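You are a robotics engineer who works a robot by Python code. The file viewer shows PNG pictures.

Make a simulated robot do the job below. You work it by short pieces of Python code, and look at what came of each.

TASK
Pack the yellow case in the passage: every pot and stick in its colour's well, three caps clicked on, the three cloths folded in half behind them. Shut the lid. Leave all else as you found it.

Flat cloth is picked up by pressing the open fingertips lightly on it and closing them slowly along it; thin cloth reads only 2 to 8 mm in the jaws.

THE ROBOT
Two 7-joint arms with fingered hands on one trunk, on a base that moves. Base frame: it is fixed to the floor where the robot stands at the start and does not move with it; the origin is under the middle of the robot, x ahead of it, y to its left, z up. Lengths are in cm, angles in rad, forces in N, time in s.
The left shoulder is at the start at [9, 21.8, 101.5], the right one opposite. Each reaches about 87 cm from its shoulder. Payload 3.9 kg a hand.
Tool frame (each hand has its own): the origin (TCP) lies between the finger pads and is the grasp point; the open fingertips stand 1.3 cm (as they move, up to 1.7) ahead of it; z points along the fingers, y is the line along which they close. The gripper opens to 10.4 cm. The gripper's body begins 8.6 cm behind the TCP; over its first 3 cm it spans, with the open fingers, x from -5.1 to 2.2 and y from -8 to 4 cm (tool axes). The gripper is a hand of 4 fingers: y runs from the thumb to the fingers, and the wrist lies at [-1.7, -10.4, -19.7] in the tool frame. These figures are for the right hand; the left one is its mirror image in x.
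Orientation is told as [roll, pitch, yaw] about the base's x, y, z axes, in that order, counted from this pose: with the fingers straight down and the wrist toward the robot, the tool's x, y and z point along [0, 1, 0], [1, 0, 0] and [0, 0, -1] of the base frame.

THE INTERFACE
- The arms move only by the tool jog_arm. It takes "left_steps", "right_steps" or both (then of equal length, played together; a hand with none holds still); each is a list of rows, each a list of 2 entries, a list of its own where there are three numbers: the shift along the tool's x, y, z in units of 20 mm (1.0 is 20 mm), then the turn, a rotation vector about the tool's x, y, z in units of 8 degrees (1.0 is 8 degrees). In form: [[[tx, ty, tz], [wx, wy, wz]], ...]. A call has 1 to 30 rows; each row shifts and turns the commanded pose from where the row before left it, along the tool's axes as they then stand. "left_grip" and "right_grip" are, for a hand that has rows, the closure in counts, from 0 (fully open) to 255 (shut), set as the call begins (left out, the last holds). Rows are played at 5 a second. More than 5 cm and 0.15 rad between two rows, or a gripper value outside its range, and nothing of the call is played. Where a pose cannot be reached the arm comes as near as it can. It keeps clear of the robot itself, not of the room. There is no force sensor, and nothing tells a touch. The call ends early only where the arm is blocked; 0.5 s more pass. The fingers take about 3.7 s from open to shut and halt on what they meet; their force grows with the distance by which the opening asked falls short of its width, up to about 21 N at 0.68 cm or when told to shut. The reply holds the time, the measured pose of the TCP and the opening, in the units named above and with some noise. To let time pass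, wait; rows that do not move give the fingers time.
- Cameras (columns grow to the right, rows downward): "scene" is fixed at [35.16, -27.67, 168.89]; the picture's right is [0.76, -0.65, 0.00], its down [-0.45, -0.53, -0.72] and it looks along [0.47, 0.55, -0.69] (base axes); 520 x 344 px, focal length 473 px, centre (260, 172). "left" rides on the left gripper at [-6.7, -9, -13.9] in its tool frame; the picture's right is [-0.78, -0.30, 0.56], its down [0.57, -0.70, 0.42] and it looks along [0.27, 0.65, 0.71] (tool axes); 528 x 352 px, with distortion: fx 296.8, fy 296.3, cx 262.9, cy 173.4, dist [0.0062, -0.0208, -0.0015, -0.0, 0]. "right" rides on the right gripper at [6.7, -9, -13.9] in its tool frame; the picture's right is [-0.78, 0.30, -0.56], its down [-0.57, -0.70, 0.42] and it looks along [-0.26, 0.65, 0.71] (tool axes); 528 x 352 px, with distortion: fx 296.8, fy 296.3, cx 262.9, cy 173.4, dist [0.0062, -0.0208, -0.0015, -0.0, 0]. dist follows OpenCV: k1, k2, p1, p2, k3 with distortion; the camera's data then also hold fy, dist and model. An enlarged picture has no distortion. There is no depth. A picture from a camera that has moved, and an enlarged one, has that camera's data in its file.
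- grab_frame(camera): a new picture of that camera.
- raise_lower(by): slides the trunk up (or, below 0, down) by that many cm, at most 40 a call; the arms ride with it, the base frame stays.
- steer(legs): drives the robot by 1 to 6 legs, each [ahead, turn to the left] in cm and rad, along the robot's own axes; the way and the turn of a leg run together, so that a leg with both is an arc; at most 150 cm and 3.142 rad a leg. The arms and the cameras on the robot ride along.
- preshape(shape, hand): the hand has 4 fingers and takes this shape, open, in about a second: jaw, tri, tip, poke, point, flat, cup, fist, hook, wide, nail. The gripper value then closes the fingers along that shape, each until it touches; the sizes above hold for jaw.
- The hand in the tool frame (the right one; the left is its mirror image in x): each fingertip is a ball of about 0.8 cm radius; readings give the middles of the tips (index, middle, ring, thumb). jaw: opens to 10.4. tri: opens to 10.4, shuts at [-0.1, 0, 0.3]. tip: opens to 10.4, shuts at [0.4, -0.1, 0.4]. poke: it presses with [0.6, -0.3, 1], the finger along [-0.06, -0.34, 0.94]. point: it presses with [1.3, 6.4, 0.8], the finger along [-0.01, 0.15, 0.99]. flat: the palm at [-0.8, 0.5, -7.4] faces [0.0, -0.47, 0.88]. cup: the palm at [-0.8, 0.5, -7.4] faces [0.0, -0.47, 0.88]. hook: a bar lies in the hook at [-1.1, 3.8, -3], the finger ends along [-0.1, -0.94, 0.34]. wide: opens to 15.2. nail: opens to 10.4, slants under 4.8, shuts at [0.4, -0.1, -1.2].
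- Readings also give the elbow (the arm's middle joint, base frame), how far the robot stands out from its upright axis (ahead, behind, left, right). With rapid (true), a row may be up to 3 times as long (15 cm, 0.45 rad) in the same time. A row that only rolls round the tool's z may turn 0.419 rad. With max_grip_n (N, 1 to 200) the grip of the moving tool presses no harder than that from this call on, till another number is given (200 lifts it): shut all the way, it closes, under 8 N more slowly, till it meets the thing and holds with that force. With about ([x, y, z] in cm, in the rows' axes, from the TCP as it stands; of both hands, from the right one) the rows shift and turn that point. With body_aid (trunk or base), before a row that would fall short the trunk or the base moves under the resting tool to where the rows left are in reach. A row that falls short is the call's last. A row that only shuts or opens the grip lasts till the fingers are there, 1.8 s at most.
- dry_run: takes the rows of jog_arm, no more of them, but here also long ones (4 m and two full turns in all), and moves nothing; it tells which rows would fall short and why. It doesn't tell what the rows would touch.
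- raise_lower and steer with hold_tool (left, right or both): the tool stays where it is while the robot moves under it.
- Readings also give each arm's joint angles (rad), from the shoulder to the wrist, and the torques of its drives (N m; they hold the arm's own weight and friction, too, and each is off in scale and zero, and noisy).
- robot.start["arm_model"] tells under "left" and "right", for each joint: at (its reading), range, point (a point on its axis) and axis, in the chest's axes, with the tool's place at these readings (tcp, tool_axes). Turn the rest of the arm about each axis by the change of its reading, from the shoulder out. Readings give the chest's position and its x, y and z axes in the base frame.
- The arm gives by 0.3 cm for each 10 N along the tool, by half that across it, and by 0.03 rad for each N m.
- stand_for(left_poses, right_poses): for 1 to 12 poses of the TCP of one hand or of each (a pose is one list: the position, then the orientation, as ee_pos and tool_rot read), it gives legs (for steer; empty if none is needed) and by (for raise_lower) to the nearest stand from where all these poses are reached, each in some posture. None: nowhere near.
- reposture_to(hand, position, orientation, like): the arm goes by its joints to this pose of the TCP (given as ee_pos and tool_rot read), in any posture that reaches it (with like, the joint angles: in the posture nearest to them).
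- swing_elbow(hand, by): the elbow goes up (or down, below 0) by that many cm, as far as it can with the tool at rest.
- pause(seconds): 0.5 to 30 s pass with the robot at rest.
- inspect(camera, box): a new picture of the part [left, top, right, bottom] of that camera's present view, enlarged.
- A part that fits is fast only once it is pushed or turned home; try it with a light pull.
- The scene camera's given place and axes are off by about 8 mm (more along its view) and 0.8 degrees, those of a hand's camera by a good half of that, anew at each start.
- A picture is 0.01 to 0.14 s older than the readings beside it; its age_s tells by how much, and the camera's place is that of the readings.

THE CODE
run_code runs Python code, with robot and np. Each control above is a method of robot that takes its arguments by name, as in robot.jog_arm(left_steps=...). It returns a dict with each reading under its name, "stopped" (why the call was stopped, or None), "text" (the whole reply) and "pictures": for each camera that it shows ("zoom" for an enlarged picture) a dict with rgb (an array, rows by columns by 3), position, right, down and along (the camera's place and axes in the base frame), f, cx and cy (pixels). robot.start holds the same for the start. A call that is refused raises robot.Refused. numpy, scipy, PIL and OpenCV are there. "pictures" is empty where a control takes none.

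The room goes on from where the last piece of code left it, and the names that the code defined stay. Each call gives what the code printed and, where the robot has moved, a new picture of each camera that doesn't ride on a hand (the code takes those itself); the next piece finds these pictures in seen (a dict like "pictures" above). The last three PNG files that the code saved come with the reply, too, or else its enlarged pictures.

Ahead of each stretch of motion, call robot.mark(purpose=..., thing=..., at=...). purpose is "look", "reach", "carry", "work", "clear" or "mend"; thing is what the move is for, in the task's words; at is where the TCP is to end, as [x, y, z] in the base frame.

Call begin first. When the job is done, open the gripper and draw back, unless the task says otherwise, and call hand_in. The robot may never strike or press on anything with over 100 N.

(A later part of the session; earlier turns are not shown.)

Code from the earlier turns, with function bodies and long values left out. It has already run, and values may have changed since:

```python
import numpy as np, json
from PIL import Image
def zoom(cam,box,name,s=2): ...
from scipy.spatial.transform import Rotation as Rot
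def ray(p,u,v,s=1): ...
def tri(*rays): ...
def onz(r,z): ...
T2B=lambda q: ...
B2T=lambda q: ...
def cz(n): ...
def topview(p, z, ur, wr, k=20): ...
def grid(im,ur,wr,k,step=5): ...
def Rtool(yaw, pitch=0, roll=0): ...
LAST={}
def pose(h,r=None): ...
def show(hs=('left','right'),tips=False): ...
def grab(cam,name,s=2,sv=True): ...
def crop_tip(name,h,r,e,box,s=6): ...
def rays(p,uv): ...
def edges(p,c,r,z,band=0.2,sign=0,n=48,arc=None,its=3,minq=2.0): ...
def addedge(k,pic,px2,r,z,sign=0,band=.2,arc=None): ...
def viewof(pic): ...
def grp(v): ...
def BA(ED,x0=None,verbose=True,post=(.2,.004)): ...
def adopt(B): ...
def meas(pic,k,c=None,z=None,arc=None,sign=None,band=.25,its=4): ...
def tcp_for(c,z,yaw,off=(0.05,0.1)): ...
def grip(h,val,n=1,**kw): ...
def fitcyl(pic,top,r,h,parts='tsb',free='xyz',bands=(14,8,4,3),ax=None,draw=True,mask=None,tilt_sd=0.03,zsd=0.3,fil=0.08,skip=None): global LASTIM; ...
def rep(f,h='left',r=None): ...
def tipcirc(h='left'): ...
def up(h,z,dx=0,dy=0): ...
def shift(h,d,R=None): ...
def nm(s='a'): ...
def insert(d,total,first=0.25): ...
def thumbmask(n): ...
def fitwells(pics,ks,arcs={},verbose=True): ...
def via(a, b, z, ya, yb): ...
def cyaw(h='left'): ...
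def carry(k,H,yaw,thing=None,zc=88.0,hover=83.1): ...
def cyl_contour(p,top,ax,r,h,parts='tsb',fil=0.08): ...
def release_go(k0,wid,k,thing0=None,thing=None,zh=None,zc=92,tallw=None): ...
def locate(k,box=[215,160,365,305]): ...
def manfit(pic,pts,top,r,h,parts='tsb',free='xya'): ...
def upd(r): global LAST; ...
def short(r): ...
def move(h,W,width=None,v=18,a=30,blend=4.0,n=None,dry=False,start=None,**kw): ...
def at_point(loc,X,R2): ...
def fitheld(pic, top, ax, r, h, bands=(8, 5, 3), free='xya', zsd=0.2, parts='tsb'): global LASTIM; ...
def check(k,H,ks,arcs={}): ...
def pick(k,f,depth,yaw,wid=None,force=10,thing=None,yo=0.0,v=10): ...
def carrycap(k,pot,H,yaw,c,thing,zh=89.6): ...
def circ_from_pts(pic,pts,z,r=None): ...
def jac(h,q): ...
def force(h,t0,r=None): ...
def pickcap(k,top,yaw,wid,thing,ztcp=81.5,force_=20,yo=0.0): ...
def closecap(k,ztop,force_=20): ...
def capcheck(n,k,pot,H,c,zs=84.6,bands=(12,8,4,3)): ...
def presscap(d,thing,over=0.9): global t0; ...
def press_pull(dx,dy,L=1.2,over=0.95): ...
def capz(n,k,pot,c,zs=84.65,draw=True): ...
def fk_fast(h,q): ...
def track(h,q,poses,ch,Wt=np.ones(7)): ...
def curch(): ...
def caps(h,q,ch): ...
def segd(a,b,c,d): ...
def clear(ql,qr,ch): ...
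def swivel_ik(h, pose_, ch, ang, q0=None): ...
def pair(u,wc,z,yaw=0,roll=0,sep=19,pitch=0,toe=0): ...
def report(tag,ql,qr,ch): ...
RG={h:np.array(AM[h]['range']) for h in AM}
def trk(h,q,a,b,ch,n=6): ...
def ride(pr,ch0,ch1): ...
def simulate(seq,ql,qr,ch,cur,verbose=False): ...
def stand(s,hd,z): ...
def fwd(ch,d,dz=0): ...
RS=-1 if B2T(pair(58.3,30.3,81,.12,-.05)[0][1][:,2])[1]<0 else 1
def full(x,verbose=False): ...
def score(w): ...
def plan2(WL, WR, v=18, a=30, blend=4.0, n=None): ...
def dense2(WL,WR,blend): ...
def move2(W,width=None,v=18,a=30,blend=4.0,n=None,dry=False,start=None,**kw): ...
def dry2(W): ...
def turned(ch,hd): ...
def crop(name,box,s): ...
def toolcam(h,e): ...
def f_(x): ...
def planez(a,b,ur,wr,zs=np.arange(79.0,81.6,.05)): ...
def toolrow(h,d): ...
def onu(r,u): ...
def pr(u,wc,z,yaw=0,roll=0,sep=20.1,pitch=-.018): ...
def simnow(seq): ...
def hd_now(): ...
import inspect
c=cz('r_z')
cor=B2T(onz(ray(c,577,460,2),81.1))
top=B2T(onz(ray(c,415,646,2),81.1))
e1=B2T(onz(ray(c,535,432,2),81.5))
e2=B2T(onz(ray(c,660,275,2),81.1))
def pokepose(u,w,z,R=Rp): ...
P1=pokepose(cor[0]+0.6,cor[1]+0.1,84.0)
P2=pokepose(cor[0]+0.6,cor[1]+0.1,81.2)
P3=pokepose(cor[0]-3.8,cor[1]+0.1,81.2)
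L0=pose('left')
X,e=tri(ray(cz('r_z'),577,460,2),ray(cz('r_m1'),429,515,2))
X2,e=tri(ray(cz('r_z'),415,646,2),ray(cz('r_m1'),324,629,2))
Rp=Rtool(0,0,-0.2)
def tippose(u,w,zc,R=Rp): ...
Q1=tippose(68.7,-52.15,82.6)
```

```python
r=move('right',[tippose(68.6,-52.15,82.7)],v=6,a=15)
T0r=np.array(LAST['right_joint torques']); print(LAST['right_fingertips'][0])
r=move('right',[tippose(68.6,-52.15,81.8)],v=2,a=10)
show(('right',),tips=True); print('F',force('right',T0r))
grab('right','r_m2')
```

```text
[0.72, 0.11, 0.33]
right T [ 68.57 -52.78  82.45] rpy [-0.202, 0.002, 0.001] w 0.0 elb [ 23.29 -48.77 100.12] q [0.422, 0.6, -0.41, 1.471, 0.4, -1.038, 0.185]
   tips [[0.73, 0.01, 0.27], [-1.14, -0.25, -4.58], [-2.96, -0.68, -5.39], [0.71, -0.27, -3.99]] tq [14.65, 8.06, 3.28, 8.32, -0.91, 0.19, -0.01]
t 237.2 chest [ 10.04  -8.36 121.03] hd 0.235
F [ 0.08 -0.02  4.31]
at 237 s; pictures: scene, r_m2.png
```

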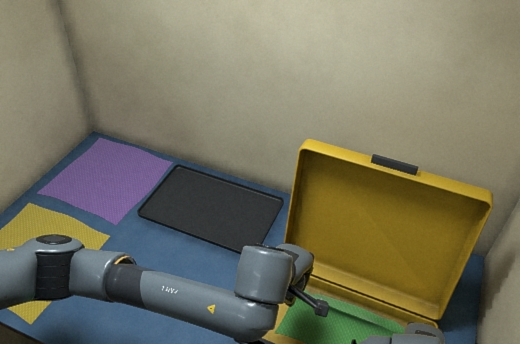

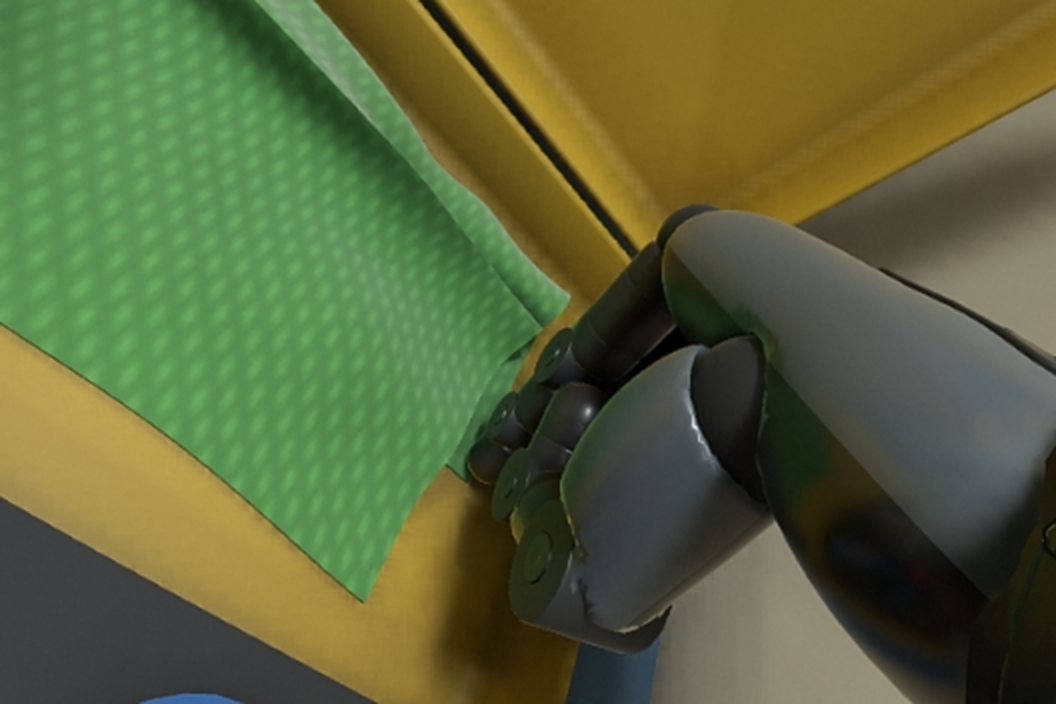

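```python
r=move('right',[shift('right',[-2.4,0,0])],v=2.5,a=8)
show(('right',),tips=True); print('F',force('right',T0r))
grab('right','r_m3'); grab('left','l_m3')
ur,wr=(58,80),(-58,-30)
ims=[grid(topview(cz(n),81.4,ur,wr,20),ur,wr,20) for n in ['r_m2','r_m3']]
Image.fromarray(np.hstack(ims)).save('tv.png')
```

```text
right T [ 66.17 -52.72  82.4 ] rpy [-0.201, 0.002, 0.001] w 0.0 elb [ 20.86 -49.36  99.51] q [0.34, 0.628, -0.387, 1.576, 0.391, -1.058, 0.199]
   tips [[0.73, 0.01, 0.27], [-1.14, -0.25, -4.58], [-2.96, -0.68, -5.39], [0.71, -0.27, -3.99]] tq [12.73, 9.31, 3.39, 8.28, -1.08, 0.02, -0.07]
t 238.9 chest [ 10.07  -8.37 121.03] hd 0.235
F [1.2  1.37 5.1 ]
at 239 s; pictures: scene, r_m3.png, l_m3.png, tv.png
```

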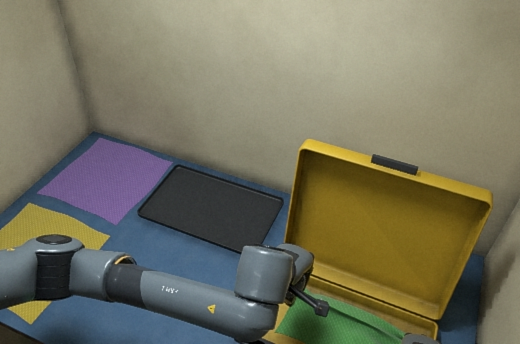

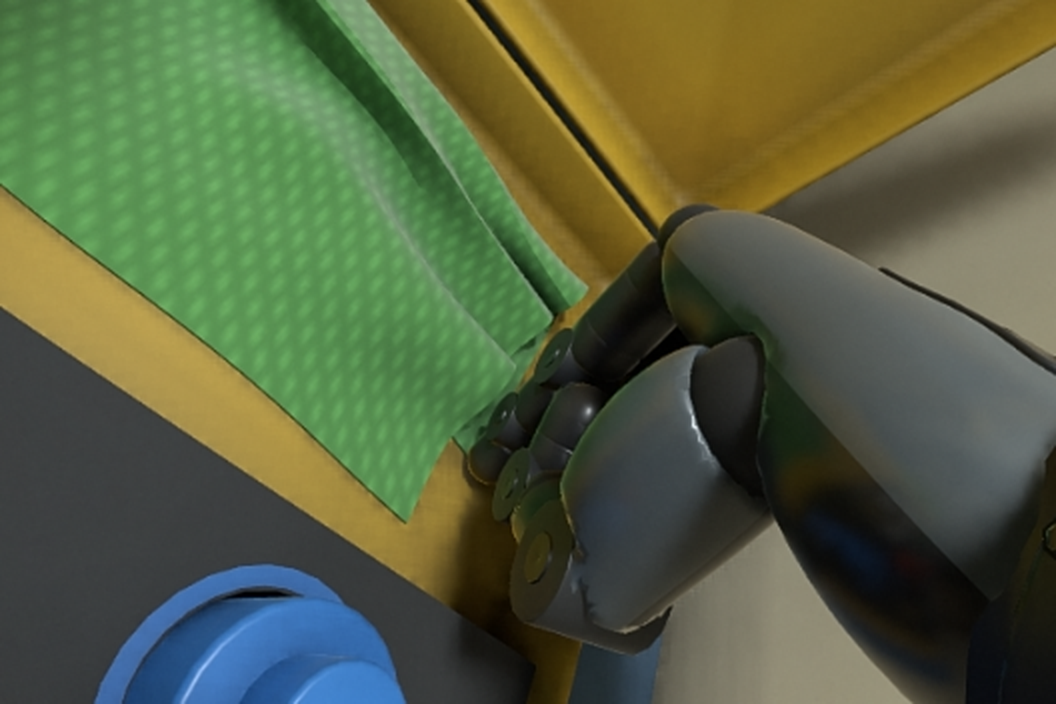

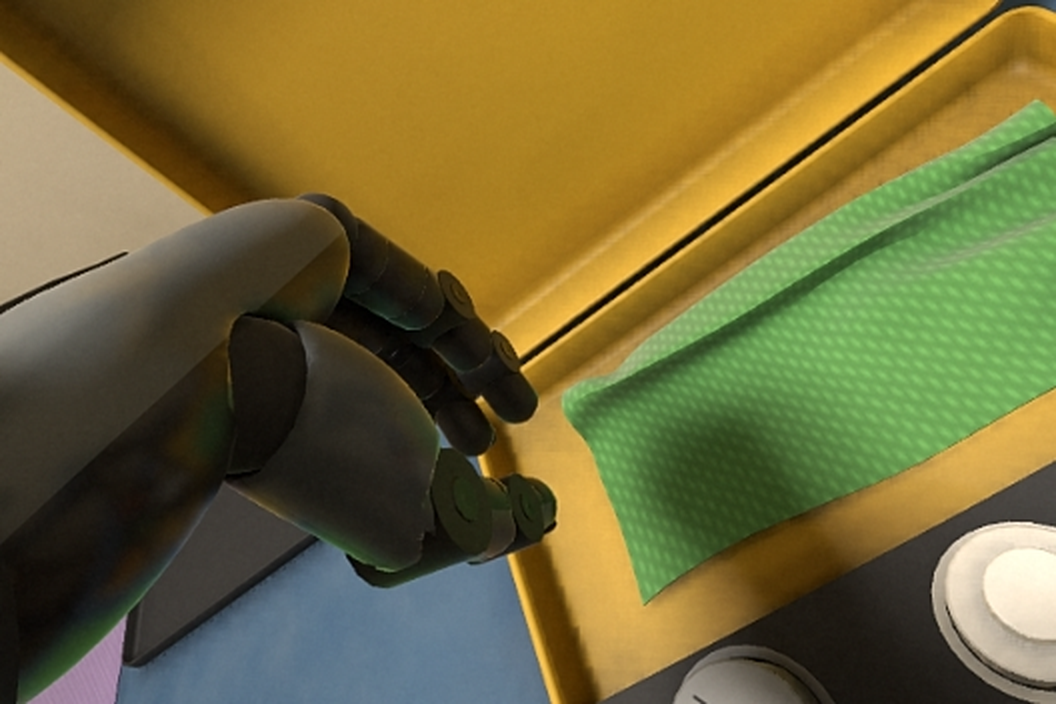

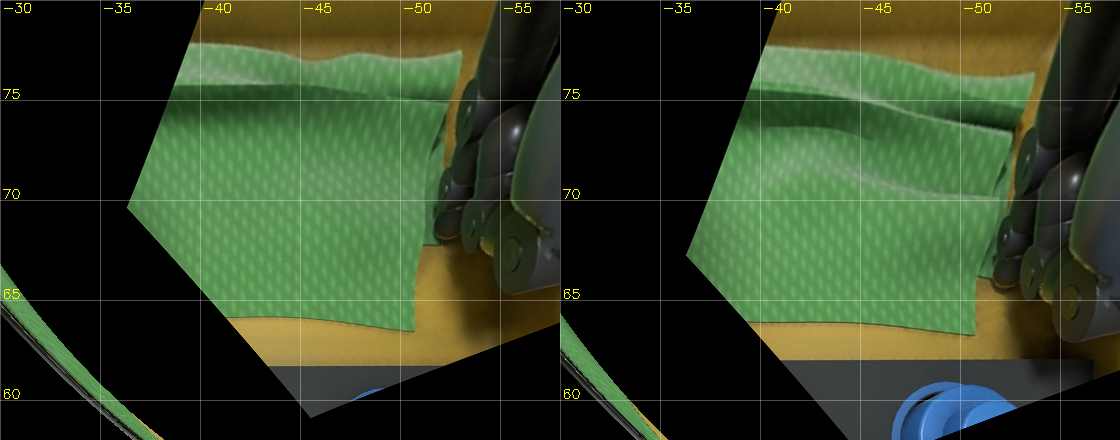

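```python
robot.mark(purpose='clear',thing='green cloth',at=[float(x) for x in pr(65.7,-38.5,94)[1][0]])
r=move('right',[shift('right',[0.3,0,4]),pr(65.7,-38.5,93.9)[1]],v=12,a=25,blend=3)
grab('right','r_m4'); grab('left','l_m4')
ur,wr=(56,80),(-58,-19)
A_=grid(topview(cz('l_m4'),80.8,ur,wr,20),ur,wr,20);Bq=grid(topview(cz('r_m4'),80.8+.7,ur,wr,20),ur,wr,20)
Image.fromarray(np.vstack([A_,Bq])).save('tv.png')
show()
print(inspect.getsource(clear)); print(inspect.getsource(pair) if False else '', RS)
print(LAST['text'][-900:])
```

```text
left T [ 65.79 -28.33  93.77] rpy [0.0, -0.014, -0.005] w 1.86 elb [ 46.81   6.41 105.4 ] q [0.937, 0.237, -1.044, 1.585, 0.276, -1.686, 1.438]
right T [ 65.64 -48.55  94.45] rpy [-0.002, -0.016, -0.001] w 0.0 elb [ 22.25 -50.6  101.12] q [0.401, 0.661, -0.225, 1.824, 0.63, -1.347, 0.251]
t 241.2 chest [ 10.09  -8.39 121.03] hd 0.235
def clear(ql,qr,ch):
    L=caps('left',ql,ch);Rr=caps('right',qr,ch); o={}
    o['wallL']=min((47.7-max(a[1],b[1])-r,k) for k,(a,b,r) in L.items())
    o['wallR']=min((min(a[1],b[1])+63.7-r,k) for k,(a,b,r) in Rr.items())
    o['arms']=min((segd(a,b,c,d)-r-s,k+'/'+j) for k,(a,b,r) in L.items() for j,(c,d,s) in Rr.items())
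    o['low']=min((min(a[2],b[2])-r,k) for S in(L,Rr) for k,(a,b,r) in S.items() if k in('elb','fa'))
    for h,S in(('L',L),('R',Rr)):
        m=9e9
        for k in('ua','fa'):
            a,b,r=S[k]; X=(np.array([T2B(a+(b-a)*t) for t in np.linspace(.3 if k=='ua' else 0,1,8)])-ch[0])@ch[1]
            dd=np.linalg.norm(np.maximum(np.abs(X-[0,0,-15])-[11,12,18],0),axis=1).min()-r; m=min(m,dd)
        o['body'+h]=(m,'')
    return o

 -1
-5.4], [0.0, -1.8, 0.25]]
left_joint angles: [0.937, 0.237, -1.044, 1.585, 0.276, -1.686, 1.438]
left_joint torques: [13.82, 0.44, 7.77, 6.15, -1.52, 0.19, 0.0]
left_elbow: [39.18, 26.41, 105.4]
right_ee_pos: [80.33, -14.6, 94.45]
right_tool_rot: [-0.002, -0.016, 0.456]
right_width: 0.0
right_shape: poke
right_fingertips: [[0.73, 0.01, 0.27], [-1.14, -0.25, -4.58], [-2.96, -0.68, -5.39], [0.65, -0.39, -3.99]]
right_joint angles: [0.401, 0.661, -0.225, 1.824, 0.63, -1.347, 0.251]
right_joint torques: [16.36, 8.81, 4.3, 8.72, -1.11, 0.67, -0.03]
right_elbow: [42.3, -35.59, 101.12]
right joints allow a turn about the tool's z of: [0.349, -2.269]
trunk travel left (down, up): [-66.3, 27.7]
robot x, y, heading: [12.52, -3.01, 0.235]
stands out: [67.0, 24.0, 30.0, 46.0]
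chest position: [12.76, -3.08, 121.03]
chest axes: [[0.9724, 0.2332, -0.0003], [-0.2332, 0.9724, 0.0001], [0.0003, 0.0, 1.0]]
at 241 s; pictures: scene, r_m4.png, l_m4.png, tv.png
```

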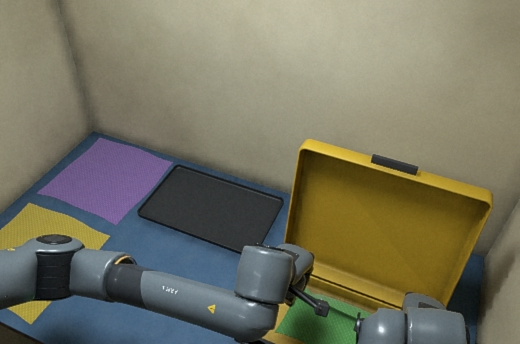

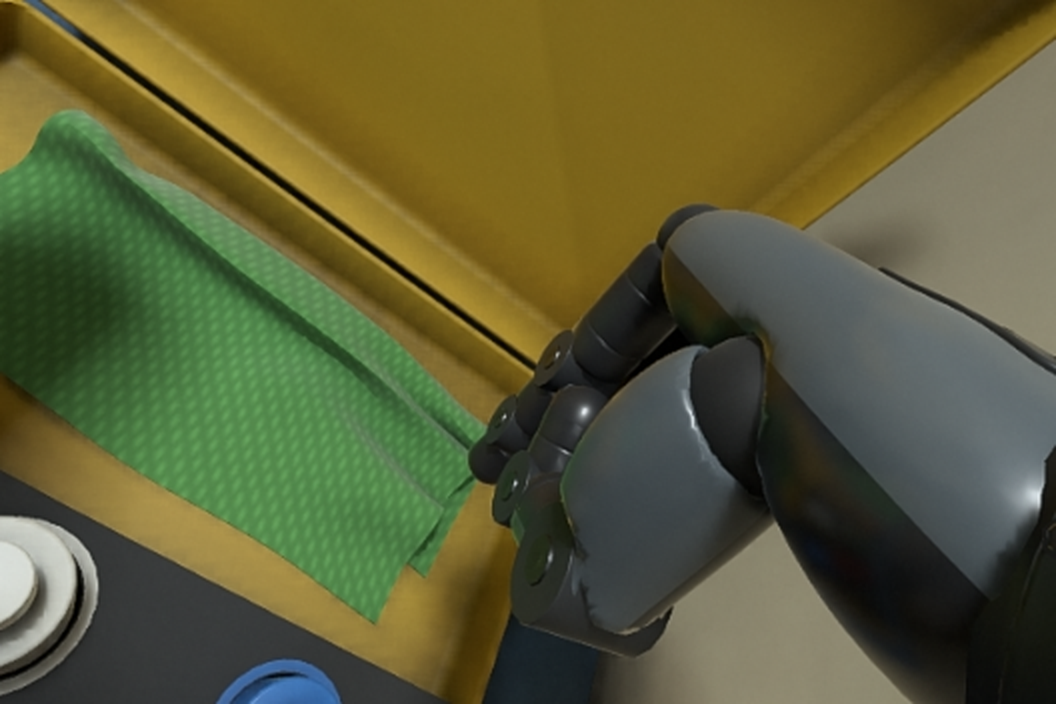

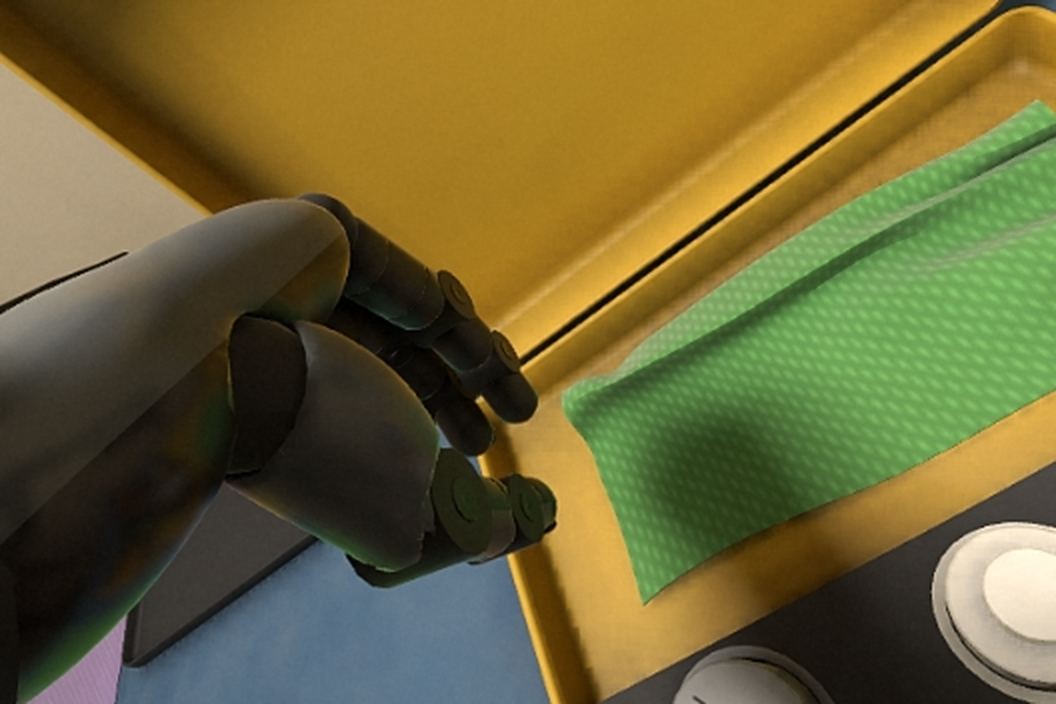

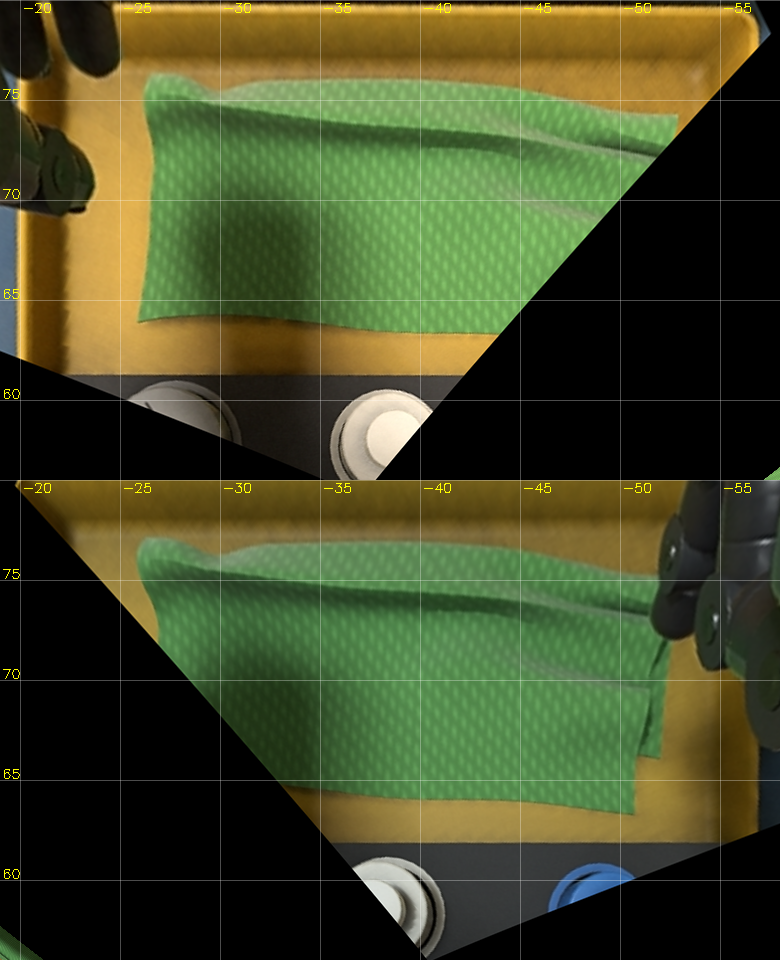

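```python
X,e=tri(ray(cz('r_m3'),553,316,2),ray(cz('r_m4'),473,473,2)); print('ridge1',B2T(X),e)
X,e=tri(ray(cz('r_m3'),515,366,2),ray(cz('r_m4'),443,508,2)); print('ridge3',B2T(X),e)
print(RG['left'].T,RG['right'].T)
print(pair(50,30,90,.1,.05,19)[0][0],B2T(pair(50,30,90,.1,.05,19)[0][0]),B2T(pair(50,30,90,.1,.05,19)[1][0]))
A=curch()
for hd in (0.5,0.6,0.7):
  for yaw in (0.0,0.12):
    By=turned(A,hd)
    P=lambda z,pitch=0: pair(49.5,30.5,z,yaw,.05,19,pitch)
    print('--- hd',hd,'yaw',yaw)
    w=simulate([('pre',ride(P(93),By,A)),('turn',By),('down',P(81)),('up',P(100,-.1)),('up2',P(111,-.35)),('back',A),('over',pr(64,-38.6,110,pitch=-.3)),('land',pr(62.5,-38.6,104)),('half',pr(73,-38.6,93)),('end',pr(64.5,-38.6,83.5))],np.array(LAST['left_joint angles']),np.array(LAST['right_joint angles']),A,(pose('left'),pose('right')),hd==0.6 and yaw==0)[0]
    print({k:round(float(v),2) for k,v in w.items()})
sc=grab('scene','s_y0')
ur,wr=(40,104),(12,50)
Image.fromarray(grid(topview(cz('s_y0'),79.9,ur,wr,14),ur,wr,14)).save('tv.png')
```

```text
ridge1 [ 71.21 -51.46  83.26] [0.09, 0.09]
ridge3 [ 68.98 -51.09  82.64] [0.07, 0.07]
[[-1.15 -0.4  -2.57  0.03 -2.86 -2.01 -3.  ]
 [ 2.97  2.57  2.57  2.51  2.86  2.01  3.  ]] [[-1.15 -0.4  -2.57  0.03 -2.86 -2.01 -3.  ]
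 [ 2.97  2.57  2.57  2.51  2.86  2.01  3.  ]]
[27.44 57.51 90.  ] [50.  39.5 90. ] [50.  20.5 90. ]
--- hd 0.5 yaw 0.0
{'wallL': -2.85, 'wallR': 6.21, 'arms': 1.26, 'low': 87.39, 'bodyL': 5.34, 'bodyR': 2.45, 'jl': 0.08, 'jr': -0.24, 'err': -0.0}
--- hd 0.5 yaw 0.12
{'wallL': -2.63, 'wallR': 6.43, 'arms': 1.57, 'low': 87.23, 'bodyL': 5.32, 'bodyR': 2.82, 'jl': 0.08, 'jr': -0.17, 'err': -0.0}
--- hd 0.6 yaw 0.0
pre      wallL=10.0 wallR=24.2 arms=1.3 low=88.4 bodyL=11.0 bodyR=3.4 jl=0.41 jr=-0.01 err=-0.0 
        L [ 0.63  1.06 -0.75  1.96  0.95 -1.01  0.32] [ 42.  30. 111.] R [ 0.47  0.02 -0.88  1.82 -0.31 -2.01  1.45] [ 27. -32.  96.] tcp [72. -4. 93.] [ 58. -17.  93.]
turn     wallL=-1.4 wallR=35.4 arms=1.3 low=88.4 bodyL=11.0 bodyR=3.4 jl=0.55 jr=-0.01 err=0.0 
        L [ 0.63  1.06 -0.75  1.96  0.95 -1.01  0.32] [  4.  42. 111.] R [ 0.47  0.02 -0.88  1.82 -0.31 -2.01  1.45] [ 39. -12.  96.] tcp [49. 40. 93.] [49. 21. 93.]
down     wallL=1.1 wallR=35.3 arms=1.3 low=86.7 bodyL=10.3 bodyR=4.0 jl=0.58 jr=0.04 err=-0.0 
        L [ 0.52  0.91 -0.87  1.76  0.77 -0.81  0.29] [  4.  39. 106.] R [ 0.34  0.08 -0.97  1.63 -0.33 -1.73  1.6 ] [ 38. -16.  94.] tcp [49. 40. 81.] [49. 21. 81.]
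up       wallL=-2.1 wallR=35.6 arms=1.3 low=90.3 bodyL=11.5 bodyR=3.1 jl=0.45 jr=-0.14 err=-0.0 
        L [ 0.64  1.15 -0.64  2.07  1.02 -1.01  0.35] [  2.  42. 113.] R [ 0.59 -0.02 -0.87  1.86 -0.37 -2.15  1.38] [40. -9. 98.] tcp [ 49.  40. 100.] [ 49.  21. 100.]
up2      wallL=-2.4 wallR=35.9 arms=1.3 low=95.3 bodyL=12.0 bodyR=3.2 jl=0.32 jr=-0.29 err=-0.0 
        L [ 0.58  1.27 -0.41  2.19  1.09 -0.89  0.4 ] [ -1.  43. 116.] R [ 0.85 -0.01 -0.89  1.88 -0.47 -2.3   1.27] [ 44.  -5. 103.] tcp [ 49.  40. 111.] [ 49.  21. 111.]
back     wallL=6.0 wallR=25.4 arms=1.3 low=95.3 bodyL=12.0 bodyR=3.2 jl=0.32 jr=-0.29 err=0.0 
        L [ 0.58  1.27 -0.41  2.19  1.09 -0.89  0.4 ] [ 40.  34. 116.] R [ 0.85 -0.01 -0.89  1.88 -0.47 -2.3   1.27] [ 36. -31. 103.] tcp [ 72.  -4. 111.] [ 58. -17. 111.]
over     wallL=30.7 wallR=6.4 arms=2.3 low=93.7 bodyL=5.8 bodyR=8.8 jl=0.08 jr=-0.16 err=-0.0 
        L [ 1.2   0.31 -1.06  1.81  0.28 -1.93  1.51] [ 51.   6. 113.] R [ 0.45  0.59  0.04  2.09  0.62 -1.5   0.21] [ 24. -50. 101.] tcp [ 64. -29. 110.] [ 64. -49. 111.]
land     wallL=30.6 wallR=6.0 arms=2.3 low=94.5 bodyL=5.5 bodyR=8.9 jl=0.08 jr=0.35 err=-0.0 
        L [ 1.1   0.26 -0.98  1.75  0.44 -1.92  1.49] [ 49.   5. 110.] R [ 0.48  0.62 -0.04  1.98  0.67 -1.66  0.23] [ 25. -50. 102.] tcp [ 62. -29. 104.] [ 62. -49. 105.]
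half     wallL=30.6 wallR=8.2 arms=2.3 low=94.9 bodyL=5.4 bodyR=7.9 jl=0.16 jr=0.41 err=-0.0 
        L [ 1.08  0.25 -1.09  1.33  0.41 -1.49  1.41] [ 49.   5. 109.] R [ 0.62  0.51 -0.24  1.48  0.56 -1.29  0.14] [ 29. -47. 102.] tcp [ 73. -29.  93.] [ 73. -49.  94.]
end      wallL=30.4 wallR=8.2 arms=2.3 low=89.7 bodyL=5.2 bodyR=8.2 jl=0.51 jr=0.73 err=-0.0 
        L [ 0.88  0.24 -1.25  1.46  0.24 -1.49  1.6 ] [ 46.   7. 104.] R [ 0.26  0.52 -0.22  1.71  0.49 -1.16  0.13] [ 19. -47.  97.] tcp [ 64. -29.  84.] [ 64. -49.  84.]
{'wallL': -2.38, 'wallR': 5.98, 'arms': 1.26, 'low': 86.7, 'bodyL': 5.23, 'bodyR': 3.13, 'jl': 0.08, 'jr': -0.29, 'err': -0.0}
--- hd 0.6 yaw 0.12
{'wallL': -2.24, 'wallR': 6.2, 'arms': 1.57, 'low': 86.62, 'bodyL': 5.2, 'bodyR': 3.49, 'jl': 0.07, 'jr': -0.22, 'err': -0.0}
--- hd 0.7 yaw 0.0
{'wallL': -1.68, 'wallR': 5.78, 'arms': 1.26, 'low': 86.15, 'bodyL': 5.14, 'bodyR': 3.78, 'jl': 0.07, 'jr': -0.34, 'err': -0.0}
--- hd 0.7 yaw 0.12
{'wallL': -1.47, 'wallR': 6.01, 'arms': 1.57, 'low': 86.15, 'bodyL': 5.1, 'bodyR': 4.14, 'jl': 0.07, 'jr': -0.27, 'err': -0.0}
at 241 s; pictures: s_y0.png, tv.png
```

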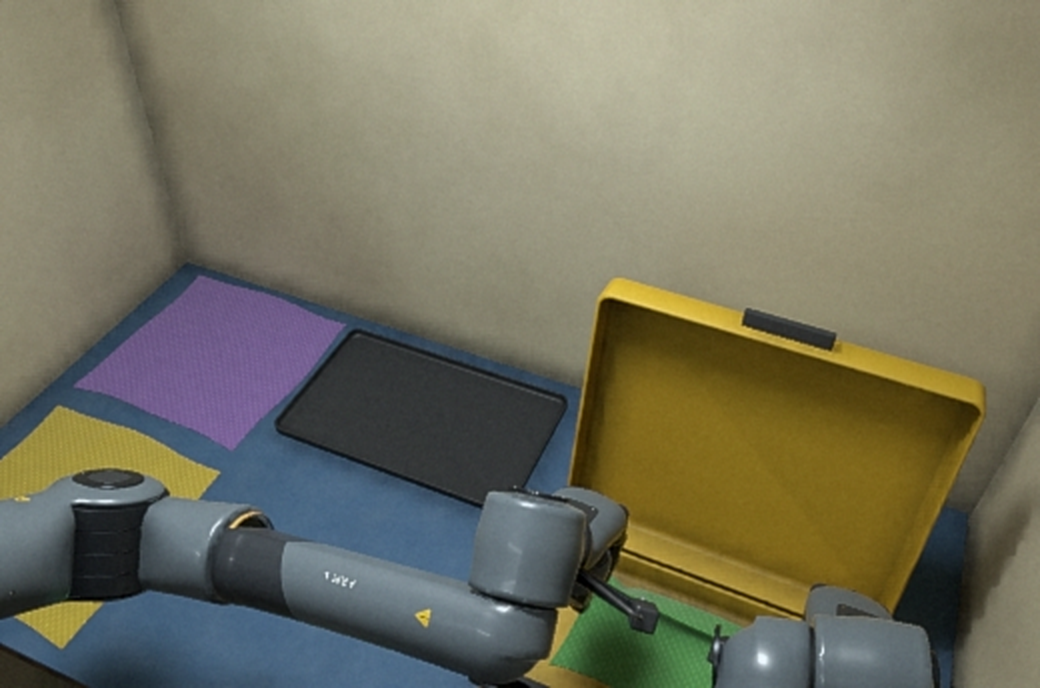

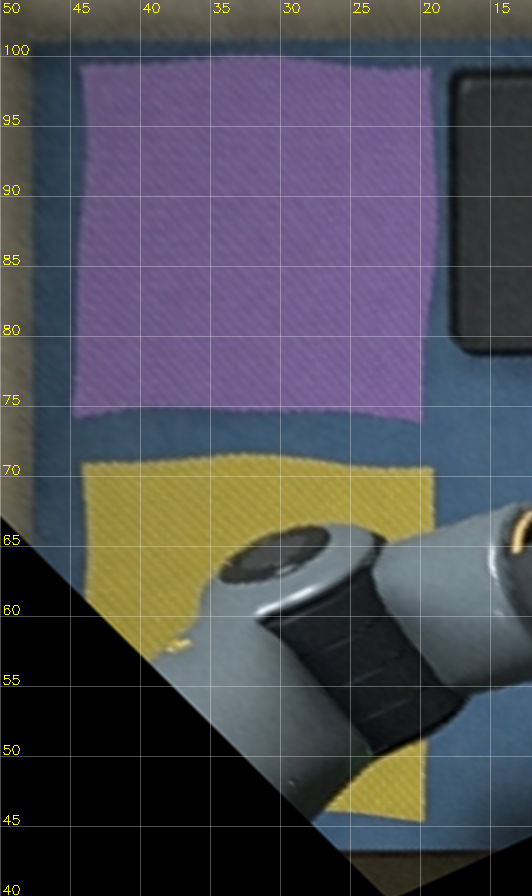

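```python
def arc(ch,d,turn,dz=0):
    h0=np.arctan2(ch[1][1,0],ch[1][0,0]); c=d*(np.sin(turn/2)/(turn/2) if abs(turn)>1e-6 else 1)
    return (ch[0]+np.array([c*np.cos(h0+turn/2),c*np.sin(h0+turn/2),dz]),Rot.from_euler('z',h0+turn).as_matrix())
def swv(h,q):
    sg=1 if h=='left' else -1; pts=fk_fast(h,np.array(q))[2]
    s,e,w=pts[1],pts[3],pts[5]; n=(w-s)/np.linalg.norm(w-s); dn=np.array([0,0,-1.]);dn-=n*(dn@n);dn/=np.linalg.norm(dn); o=np.cross(dn,n)*-sg
    v=e-s; return np.arctan2(v@o,v@dn)
ql0,qr0=np.array(LAST['left_joint angles']),np.array(LAST['right_joint angles'])
print('swivel now',swv('left',ql0),swv('right',qr0))
cur0=(pose('left'),pose('right')); h0=hd_now()
res=[]
for d in (-8,-14,-20):
  for hd in (0.5,0.65,0.8):
    for yaw in (0.0,0.15):
      for zc,pit in ((111,-.35),):
        By=arc(A,d,hd-h0)
        P=lambda z,pitch=0: pair(49.5,30.5,z,yaw,.05,19,pitch)
        w=simulate([('pre',ride(P(93),By,A)),('turn',By),('down',P(81)),('up',P(100,-.1)),('up2',P(zc,pit)),('back',A),('over',pr(64,-38.6,110,pitch=-.3)),('land',pr(62.5,-38.6,104)),('half',pr(73,-38.6,93)),('end',pr(64.5,-38.6,83.5))],ql0,qr0,A,cur0)[0]
        pre=ride(P(93),By,A)
        print(d,hd,yaw,{k:round(float(v),2) for k,v in w.items()},B2T(pre[0][0]).round(0),B2T(pre[1][0]).round(0))
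```

```text
swivel now 0.857799110292322 0.6597885033125093
-8 0.5 0.0 {'wallL': -2.06, 'wallR': 5.5, 'arms': 1.26, 'low': 89.1, 'bodyL': 5.15, 'bodyR': 3.19, 'jl': 0.07, 'jr': -0.08, 'err': -0.0} [78. -2. 93.] [ 66. -17.  93.]
-8 0.5 0.15 {'wallL': -1.77, 'wallR': 5.67, 'arms': 1.74, 'low': 88.8, 'bodyL': 5.11, 'bodyR': 3.62, 'jl': 0.07, 'jr': 0.01, 'err': -0.0} [78. -2. 93.] [ 66. -17.  93.]
-8 0.65 0.0 {'wallL': -0.17, 'wallR': 5.23, 'arms': 1.26, 'low': 87.89, 'bodyL': 5.04, 'bodyR': 4.16, 'jl': 0.07, 'jr': -0.15, 'err': -0.0} [ 79. -12.  93.] [ 64. -24.  93.]
-8 0.65 0.15 {'wallL': 0.16, 'wallR': 5.4, 'arms': 1.74, 'low': 87.73, 'bodyL': 5.0, 'bodyR': 4.58, 'jl': 0.06, 'jr': -0.06, 'err': -0.0} [ 79. -12.  93.] [ 64. -24.  93.]
-8 0.8 0.0 {'wallL': 1.8, 'wallR': 4.99, 'arms': 1.26, 'low': 86.98, 'bodyL': 4.95, 'bodyR': 5.11, 'jl': 0.06, 'jr': -0.22, 'err': -0.0} [ 78. -22.  93.] [ 61. -32.  93.]
-8 0.8 0.15 {'wallL': 2.5, 'wallR': 5.16, 'arms': 1.58, 'low': 86.97, 'bodyL': 4.91, 'bodyR': 5.52, 'jl': 0.06, 'jr': -0.13, 'err': -0.0} [ 78. -22.  93.] [ 61. -32.  93.]
-14 0.5 0.0 {'wallL': -0.38, 'wallR': 5.05, 'arms': 1.26, 'low': 90.25, 'bodyL': 5.06, 'bodyR': 3.49, 'jl': 0.07, 'jr': 0.05, 'err': -0.0} [83. -6. 93.] [ 71. -20.  93.]
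-14 0.5 0.15 {'wallL': -0.05, 'wallR': 5.17, 'arms': 1.74, 'low': 90.18, 'bodyL': 5.02, 'bodyR': 3.91, 'jl': 0.06, 'jr': 0.14, 'err': -0.0} [83. -6. 93.] [ 71. -20.  93.]
-14 0.65 0.0 {'wallL': 1.8, 'wallR': 4.83, 'arms': 1.26, 'low': 89.5, 'bodyL': 4.97, 'bodyR': 4.51, 'jl': 0.06, 'jr': -0.02, 'err': -0.0} [ 83. -16.  93.] [ 69. -28.  93.]
-14 0.65 0.15 {'wallL': 2.53, 'wallR': 4.94, 'arms': 1.59, 'low': 89.22, 'bodyL': 4.93, 'bodyR': 4.92, 'jl': 0.06, 'jr': 0.07, 'err': -0.0} [ 83. -16.  93.] [ 69. -28.  93.]
-14 0.8 0.0 {'wallL': 1.8, 'wallR': 4.61, 'arms': 1.26, 'low': 88.35, 'bodyL': 4.54, 'bodyR': 5.46, 'jl': 0.06, 'jr': -0.09, 'err': -0.0} [ 82. -26.  93.] [ 66. -36.  93.]
-14 0.8 0.15 {'wallL': 2.99, 'wallR': 4.72, 'arms': 1.44, 'low': 88.21, 'bodyL': 4.83, 'bodyR': 5.85, 'jl': 0.06, 'jr': 0.0, 'err': -0.0} [ 82. -26.  93.] [ 66. -36.  93.]
-20 0.5 0.0 {'wallL': 1.8, 'wallR': 4.65, 'arms': 1.26, 'low': 90.49, 'bodyL': 5.0, 'bodyR': 3.49, 'jl': 0.06, 'jr': 0.19, 'err': -0.0} [88. -9. 93.] [ 75. -23.  93.]
-20 0.5 0.15 {'wallL': 2.47, 'wallR': 4.72, 'arms': 1.62, 'low': 90.45, 'bodyL': 4.96, 'bodyR': 3.87, 'jl': 0.06, 'jr': 0.28, 'err': -0.0} [88. -9. 93.] [ 75. -23.  93.]
-20 0.65 0.0 {'wallL': 1.81, 'wallR': 4.48, 'arms': 0.52, 'low': 90.6, 'bodyL': 4.61, 'bodyR': 4.55, 'jl': -0.23, 'jr': 0.12, 'err': -4.28} [ 88. -19.  93.] [ 73. -31.  93.]
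-20 0.65 0.15 {'wallL': 2.99, 'wallR': 4.54, 'arms': 0.74, 'low': 90.56, 'bodyL': -6.0, 'bodyR': 4.91, 'jl': -1.75, 'jr': 0.21, 'err': -1.26} [ 88. -19.  93.] [ 73. -31.  93.]
-20 0.8 0.0 {'wallL': 1.8, 'wallR': 4.3, 'arms': 0.32, 'low': 90.25, 'bodyL': -6.0, 'bodyR': 5.51, 'jl': -1.74, 'jr': 0.05, 'err': -8.91} [ 86. -30.  93.] [ 70. -39.  93.]
-20 0.8 0.15 {'wallL': 3.12, 'wallR': 4.35, 'arms': 0.5, 'low': 89.97, 'bodyL': -6.0, 'bodyR': 5.87, 'jl': -1.74, 'jr': 0.14, 'err': -8.36} [ 86. -30.  93.] [ 70. -39.  93.]
at 241 s; pictures: none, as the robot has not moved
```

```python
def ycycle(d,hd,yaw,dz,verbose=False,sep=19.5,roll=.05):
    A2=fwd(A,0,dz); By=arc(A2,d,hd-h0)
    P=lambda z,pitch=0,u=49.5: pair(u,30.7,z,yaw,roll,sep,pitch)
    over=pr(63,-38.6,110.5,pitch=-.25,sep=sep)
    seq=[('trunk',A2),('turn',By),('pre',P(88)),('down',P(81)),('up',P(93,0,52)),('up2',ride(over,A2,By)),('back',A2),('land',pr(62.5,-38.6,104,sep=sep)),('half',pr(73,-38.6,93,sep=sep)),('end',pr(64.5,-38.6,83.5,sep=sep))]
    return simulate(seq,ql0,qr0,A,cur0,verbose)[0]
for dz in (0,6,11):
  for d,hd in ((-6,.85),(-10,.75),(-10,.9),(-13,.7),(-13,.8)):
    for yaw in (0.1,):
        print(dz,d,hd,yaw,{k:round(float(v),2) for k,v in ycycle(d,hd,yaw,dz).items()})
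ycycle(-10,.85,.1,6,True)
```

```text
0 -6 0.85 0.1 {'wallL': 2.4, 'wallR': 5.6, 'arms': 1.74, 'low': 86.08, 'bodyL': 5.12, 'bodyR': 5.56, 'jl': 0.04, 'jr': 0.1, 'err': -0.0}
0 -10 0.75 0.1 {'wallL': 2.4, 'wallR': 5.6, 'arms': 1.74, 'low': 87.26, 'bodyL': 5.13, 'bodyR': 5.08, 'jl': 0.04, 'jr': 0.19, 'err': -0.0}
0 -10 0.9 0.1 {'wallL': 2.4, 'wallR': 5.53, 'arms': 1.74, 'low': 86.58, 'bodyL': 4.91, 'bodyR': 5.98, 'jl': 0.04, 'jr': 0.15, 'err': -0.0}
0 -13 0.7 0.1 {'wallL': 2.4, 'wallR': 5.6, 'arms': 1.74, 'low': 88.33, 'bodyL': 5.14, 'bodyR': 4.88, 'jl': 0.04, 'jr': 0.26, 'err': -0.0}
0 -13 0.8 0.1 {'wallL': 2.4, 'wallR': 5.56, 'arms': 1.74, 'low': 87.68, 'bodyL': 5.18, 'bodyR': 5.48, 'jl': 0.04, 'jr': 0.22, 'err': -0.0}
6 -6 0.85 0.1 {'wallL': 2.4, 'wallR': 5.19, 'arms': 1.74, 'low': 91.52, 'bodyL': 4.57, 'bodyR': 5.35, 'jl': 0.11, 'jr': 0.26, 'err': -0.0}
6 -10 0.75 0.1 {'wallL': 2.4, 'wallR': 5.2, 'arms': 1.74, 'low': 92.21, 'bodyL': 4.59, 'bodyR': 4.86, 'jl': 0.11, 'jr': 0.34, 'err': -0.0}
6 -10 0.9 0.1 {'wallL': 2.4, 'wallR': 4.98, 'arms': 1.49, 'low': 91.97, 'bodyL': 3.54, 'bodyR': 5.71, 'jl': -0.02, 'jr': 0.3, 'err': -0.79}
6 -13 0.7 0.1 {'wallL': 2.4, 'wallR': 5.17, 'arms': 1.74, 'low': 92.23, 'bodyL': 4.62, 'bodyR': 4.53, 'jl': 0.11, 'jr': 0.4, 'err': -0.0}
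6 -13 0.8 0.1 {'wallL': 2.4, 'wallR': 5.04, 'arms': 1.2, 'low': 92.22, 'bodyL': 3.89, 'bodyR': 5.16, 'jl': -0.16, 'jr': 0.37, 'err': -2.85}
11 -6 0.85 0.1 {'wallL': 2.4, 'wallR': 4.54, 'arms': 1.74, 'low': 92.15, 'bodyL': 3.96, 'bodyR': 5.06, 'jl': 0.19, 'jr': 0.39, 'err': -0.0}
11 -10 0.75 0.1 {'wallL': 2.4, 'wallR': 4.61, 'arms': 1.74, 'low': 92.17, 'bodyL': 3.99, 'bodyR': 4.51, 'jl': 0.09, 'jr': 0.42, 'err': -0.0}
11 -10 0.9 0.1 {'wallL': 2.4, 'wallR': 4.47, 'arms': -0.04, 'low': 92.17, 'bodyL': 1.93, 'bodyR': 5.35, 'jl': -0.52, 'jr': 0.42, 'err': -4.78}
11 -13 0.7 0.1 {'wallL': 2.4, 'wallR': 4.64, 'arms': 0.6, 'low': 92.18, 'bodyL': 4.74, 'bodyR': 4.15, 'jl': -0.48, 'jr': 0.42, 'err': -5.71}
11 -13 0.8 0.1 {'wallL': 2.4, 'wallR': 4.56, 'arms': -0.38, 'low': 92.18, 'bodyL': -6.0, 'bodyR': 4.79, 'jl': -1.72, 'jr': 0.42, 'err': -7.31}
trunk    wallL=30.5 wallR=5.6 arms=2.5 low=99.6 bodyL=5.3 bodyR=9.1 jl=0.32 jr=0.66 err=0.0 
        L [ 0.94  0.24 -1.04  1.58  0.28 -1.69  1.44] [ 47.   6. 111.] R [ 0.4   0.66 -0.23  1.82  0.63 -1.35  0.25] [ 22. -51. 107.] tcp [ 66. -28. 100.] [ 66. -49. 100.]
turn     wallL=12.1 wallR=35.3 arms=2.5 low=99.6 bodyL=5.3 bodyR=9.2 jl=0.32 jr=0.66 err=0.0 
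        L [ 0.94  0.24 -1.04  1.58  0.28 -1.69  1.44] [  6.  28. 111.] R [ 0.4   0.66 -0.23  1.82  0.63 -1.35  0.25] [ 44. -21. 107.] tcp [ 45.  28. 100.] [ 63.  18. 100.]
pre      wallL=2.4 wallR=37.3 arms=2.0 low=92.5 bodyL=5.9 bodyR=5.5 jl=0.49 jr=0.40 err=-0.0 
        L [ 1.06  0.32 -1.15  0.99  1.   -0.73  0.13] [  6.  31. 115.] R [ 0.26  0.21 -0.58  1.69 -0.31 -1.61  1.37] [ 32. -16. 100.] tcp [49. 40. 88.] [49. 21. 88.]
down     wallL=2.4 wallR=37.2 arms=2.0 low=92.2 bodyL=4.5 bodyR=5.4 jl=0.14 jr=0.43 err=-0.0 
        L [ 1.05  0.14 -1.18  0.64  1.12 -0.57 -0.07] [  9.  26. 114.] R [ 0.23  0.21 -0.62  1.52 -0.34 -1.44  1.47] [ 31. -16. 100.] tcp [49. 40. 81.] [49. 21. 81.]
up       wallL=2.4 wallR=37.4 arms=2.0 low=93.4 bodyL=5.7 bodyR=5.6 jl=0.23 jr=0.31 err=-0.0 
        L [ 1.16  0.29 -1.12  0.94  1.07 -0.8   0.11] [  8.  30. 118.] R [ 0.33  0.23 -0.5   1.74 -0.26 -1.7   1.28] [ 34. -14. 101.] tcp [52. 40. 93.] [52. 21. 93.]
up2      wallL=10.4 wallR=33.1 arms=1.7 low=99.2 bodyL=5.6 bodyR=9.4 jl=0.11 jr=0.37 err=-0.0 
        L [ 1.09  0.28 -1.1   1.8   0.21 -1.89  1.53] [  7.  30. 116.] R [ 0.32  0.67 -0.03  2.11  0.63 -1.38  0.27] [ 43. -23. 107.] tcp [ 44.  25. 111.] [ 61.  16. 111.]
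back     wallL=30.6 wallR=5.1 arms=1.7 low=99.2 bodyL=5.6 bodyR=9.4 jl=0.11 jr=0.40 err=0.0 
        L [ 1.09  0.28 -1.1   1.8   0.21 -1.89  1.53] [ 49.   6. 116.] R [ 0.32  0.67 -0.03  2.11  0.63 -1.38  0.27] [ 20. -51. 107.] tcp [ 63. -29. 110.] [ 63. -48. 111.]
land     wallL=30.5 wallR=5.1 arms=1.7 low=99.6 bodyL=5.4 bodyR=9.4 jl=0.12 jr=0.42 err=-0.0 
        L [ 1.    0.25 -1.06  1.71  0.35 -1.82  1.51] [ 48.   6. 113.] R [ 0.36  0.68 -0.13  1.98  0.67 -1.48  0.27] [ 21. -51. 107.] tcp [ 62. -29. 104.] [ 62. -48. 105.]
half     wallL=30.5 wallR=8.5 arms=1.7 low=100.1 bodyL=5.0 bodyR=8.0 jl=0.26 jr=0.58 err=-0.0 
        L [ 1.02  0.2  -1.15  1.21  0.35 -1.37  1.44] [ 47.   5. 113.] R [ 0.57  0.53 -0.34  1.41  0.57 -1.13  0.17] [ 28. -47. 108.] tcp [ 73. -29.  93.] [ 73. -48.  94.]
end      wallL=30.4 wallR=8.5 arms=1.7 low=94.5 bodyL=4.6 bodyR=8.4 jl=0.58 jr=0.90 err=-0.0 
        L [ 0.83  0.17 -1.3   1.29  0.17 -1.36  1.64] [ 44.   6. 108.] R [ 0.24  0.54 -0.33  1.59  0.49 -0.98  0.17] [ 19. -47. 103.] tcp [ 64. -29.  84.] [ 64. -48.  84.]
at 241 s; pictures: none, as the robot has not moved
```

```python
print({k:round(float(v),2) for k,v in ycycle(-7,.78,.1,8).items()})
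robot.mark(purpose='reach',thing='yellow cloth',at=[float(x) for x in T2B([49.8,30.7,81.2])])
r=upd(robot.preshape(shape='tri',hand='right'))
r=upd(robot.raise_lower(by=8))
ACASE=curch()
r=upd(robot.steer(legs=[[-7,round(.78-hd_now(),3)]]))
show(); print(hd_now(), LAST['text'][:300])
grab('left','l_y1'); grab('right','r_y1'); grab('scene','s_y1',sv=False)
```

```text
{'wallL': 2.4, 'wallR': 5.0, 'arms': 1.74, 'low': 92.18, 'bodyL': 4.34, 'bodyR': 4.9, 'jl': 0.14, 'jr': 0.34, 'err': -0.0}
left T [ 50.47  25.84 101.7 ] rpy [0.002, -0.011, 0.995] w 1.86 elb [ 10.94  28.83 113.51] q [0.937, 0.239, -1.047, 1.585, 0.281, -1.686, 1.442]
right T [ 67.47  14.84 102.39] rpy [0.0, -0.016, 1.0] w 10.4 elb [ 45.86 -23.   109.4 ] q [0.401, 0.675, -0.234, 1.824, 0.641, -1.339, 0.26]
t 246.9 chest [  3.68 -10.24 129.09] hd 1.236
0.7794906903252572 t: 246.9
left_ee_pos: [33.89, 45.46, 101.7]
left_tool_rot: [0.002, -0.011, 1.452]
left_width: 1.86
left_shape: tri
left_fingertips: [[-0.78, 1.66, 0.41], [1.09, 1.69, 0.44], [3.09, -0.69, -5.4], [0.0, -1.8, 0.25]]
left_joint angles: [0.937, 0.239, -1.047, 1.585, 0.281, -1.686, 1.442]
left_joint torq
at 247 s; pictures: scene, l_y1.png, r_y1.png
```

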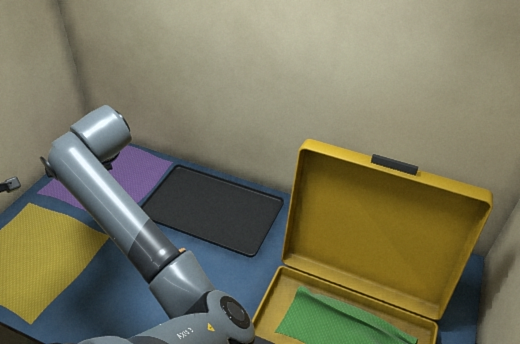

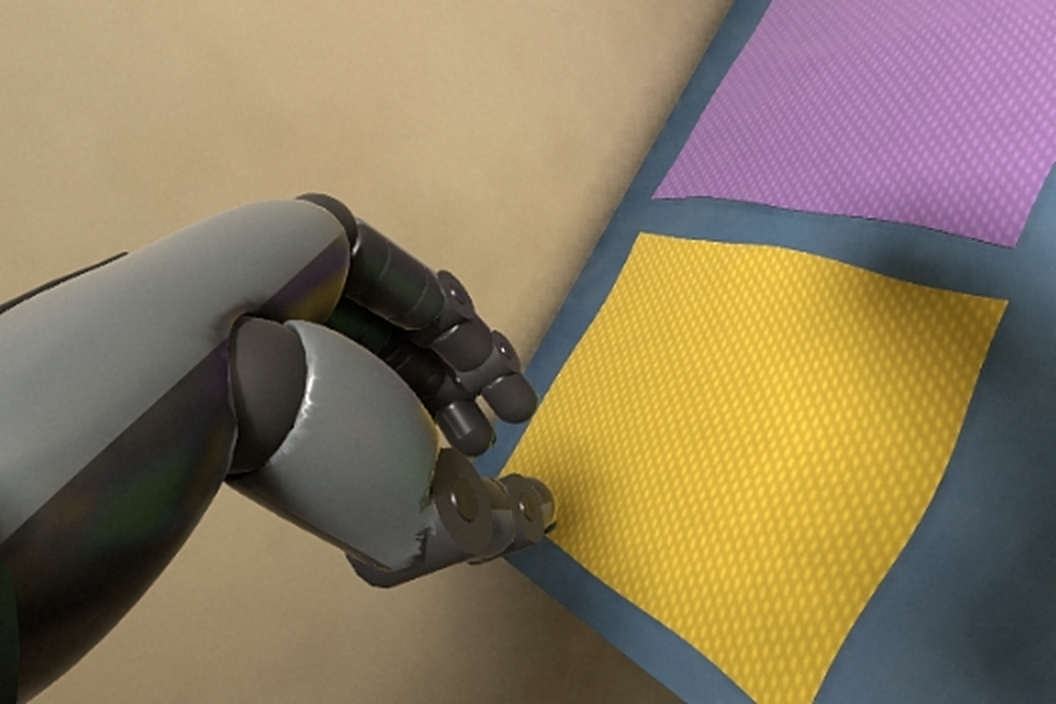

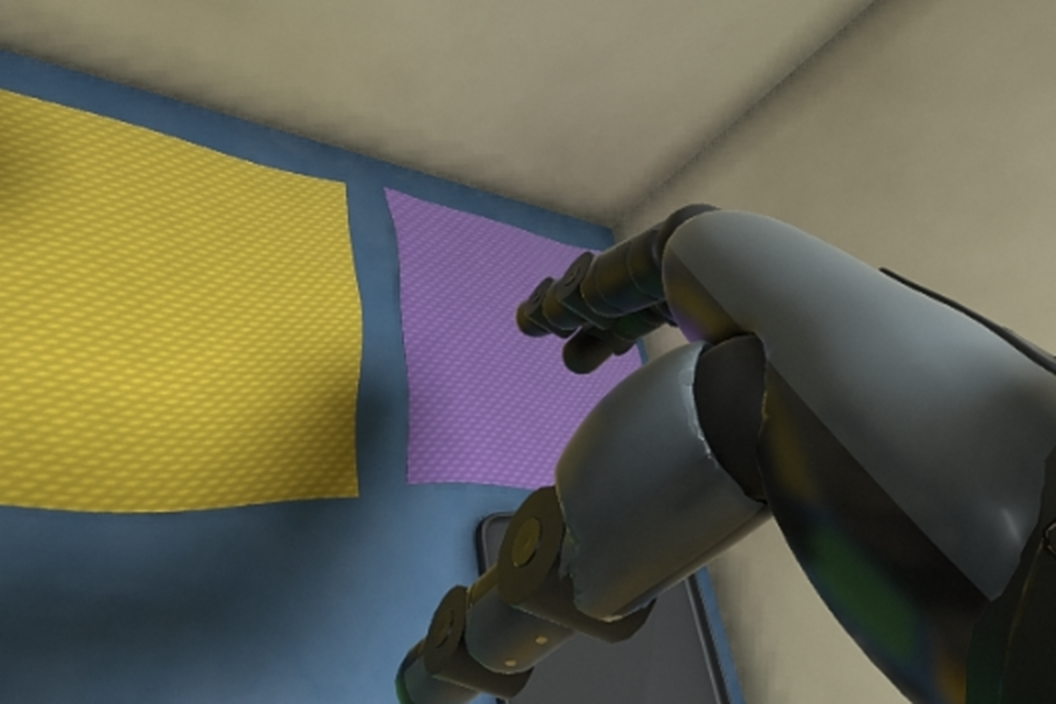

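```python
ur,wr=(40,80),(14,52)
ims=[grid(topview(cz(n),z,ur,wr,14),ur,wr,14) for n,z in [('l_y1',79.7),('r_y1',80.4),('s_y1',79.9)]]
Image.fromarray(np.hstack(ims)).save('tv.png')
zoom('scene',[235,265,455,344],'s_z',2)
```

```text
at 247 s; pictures: tv.png, s_z.png
```

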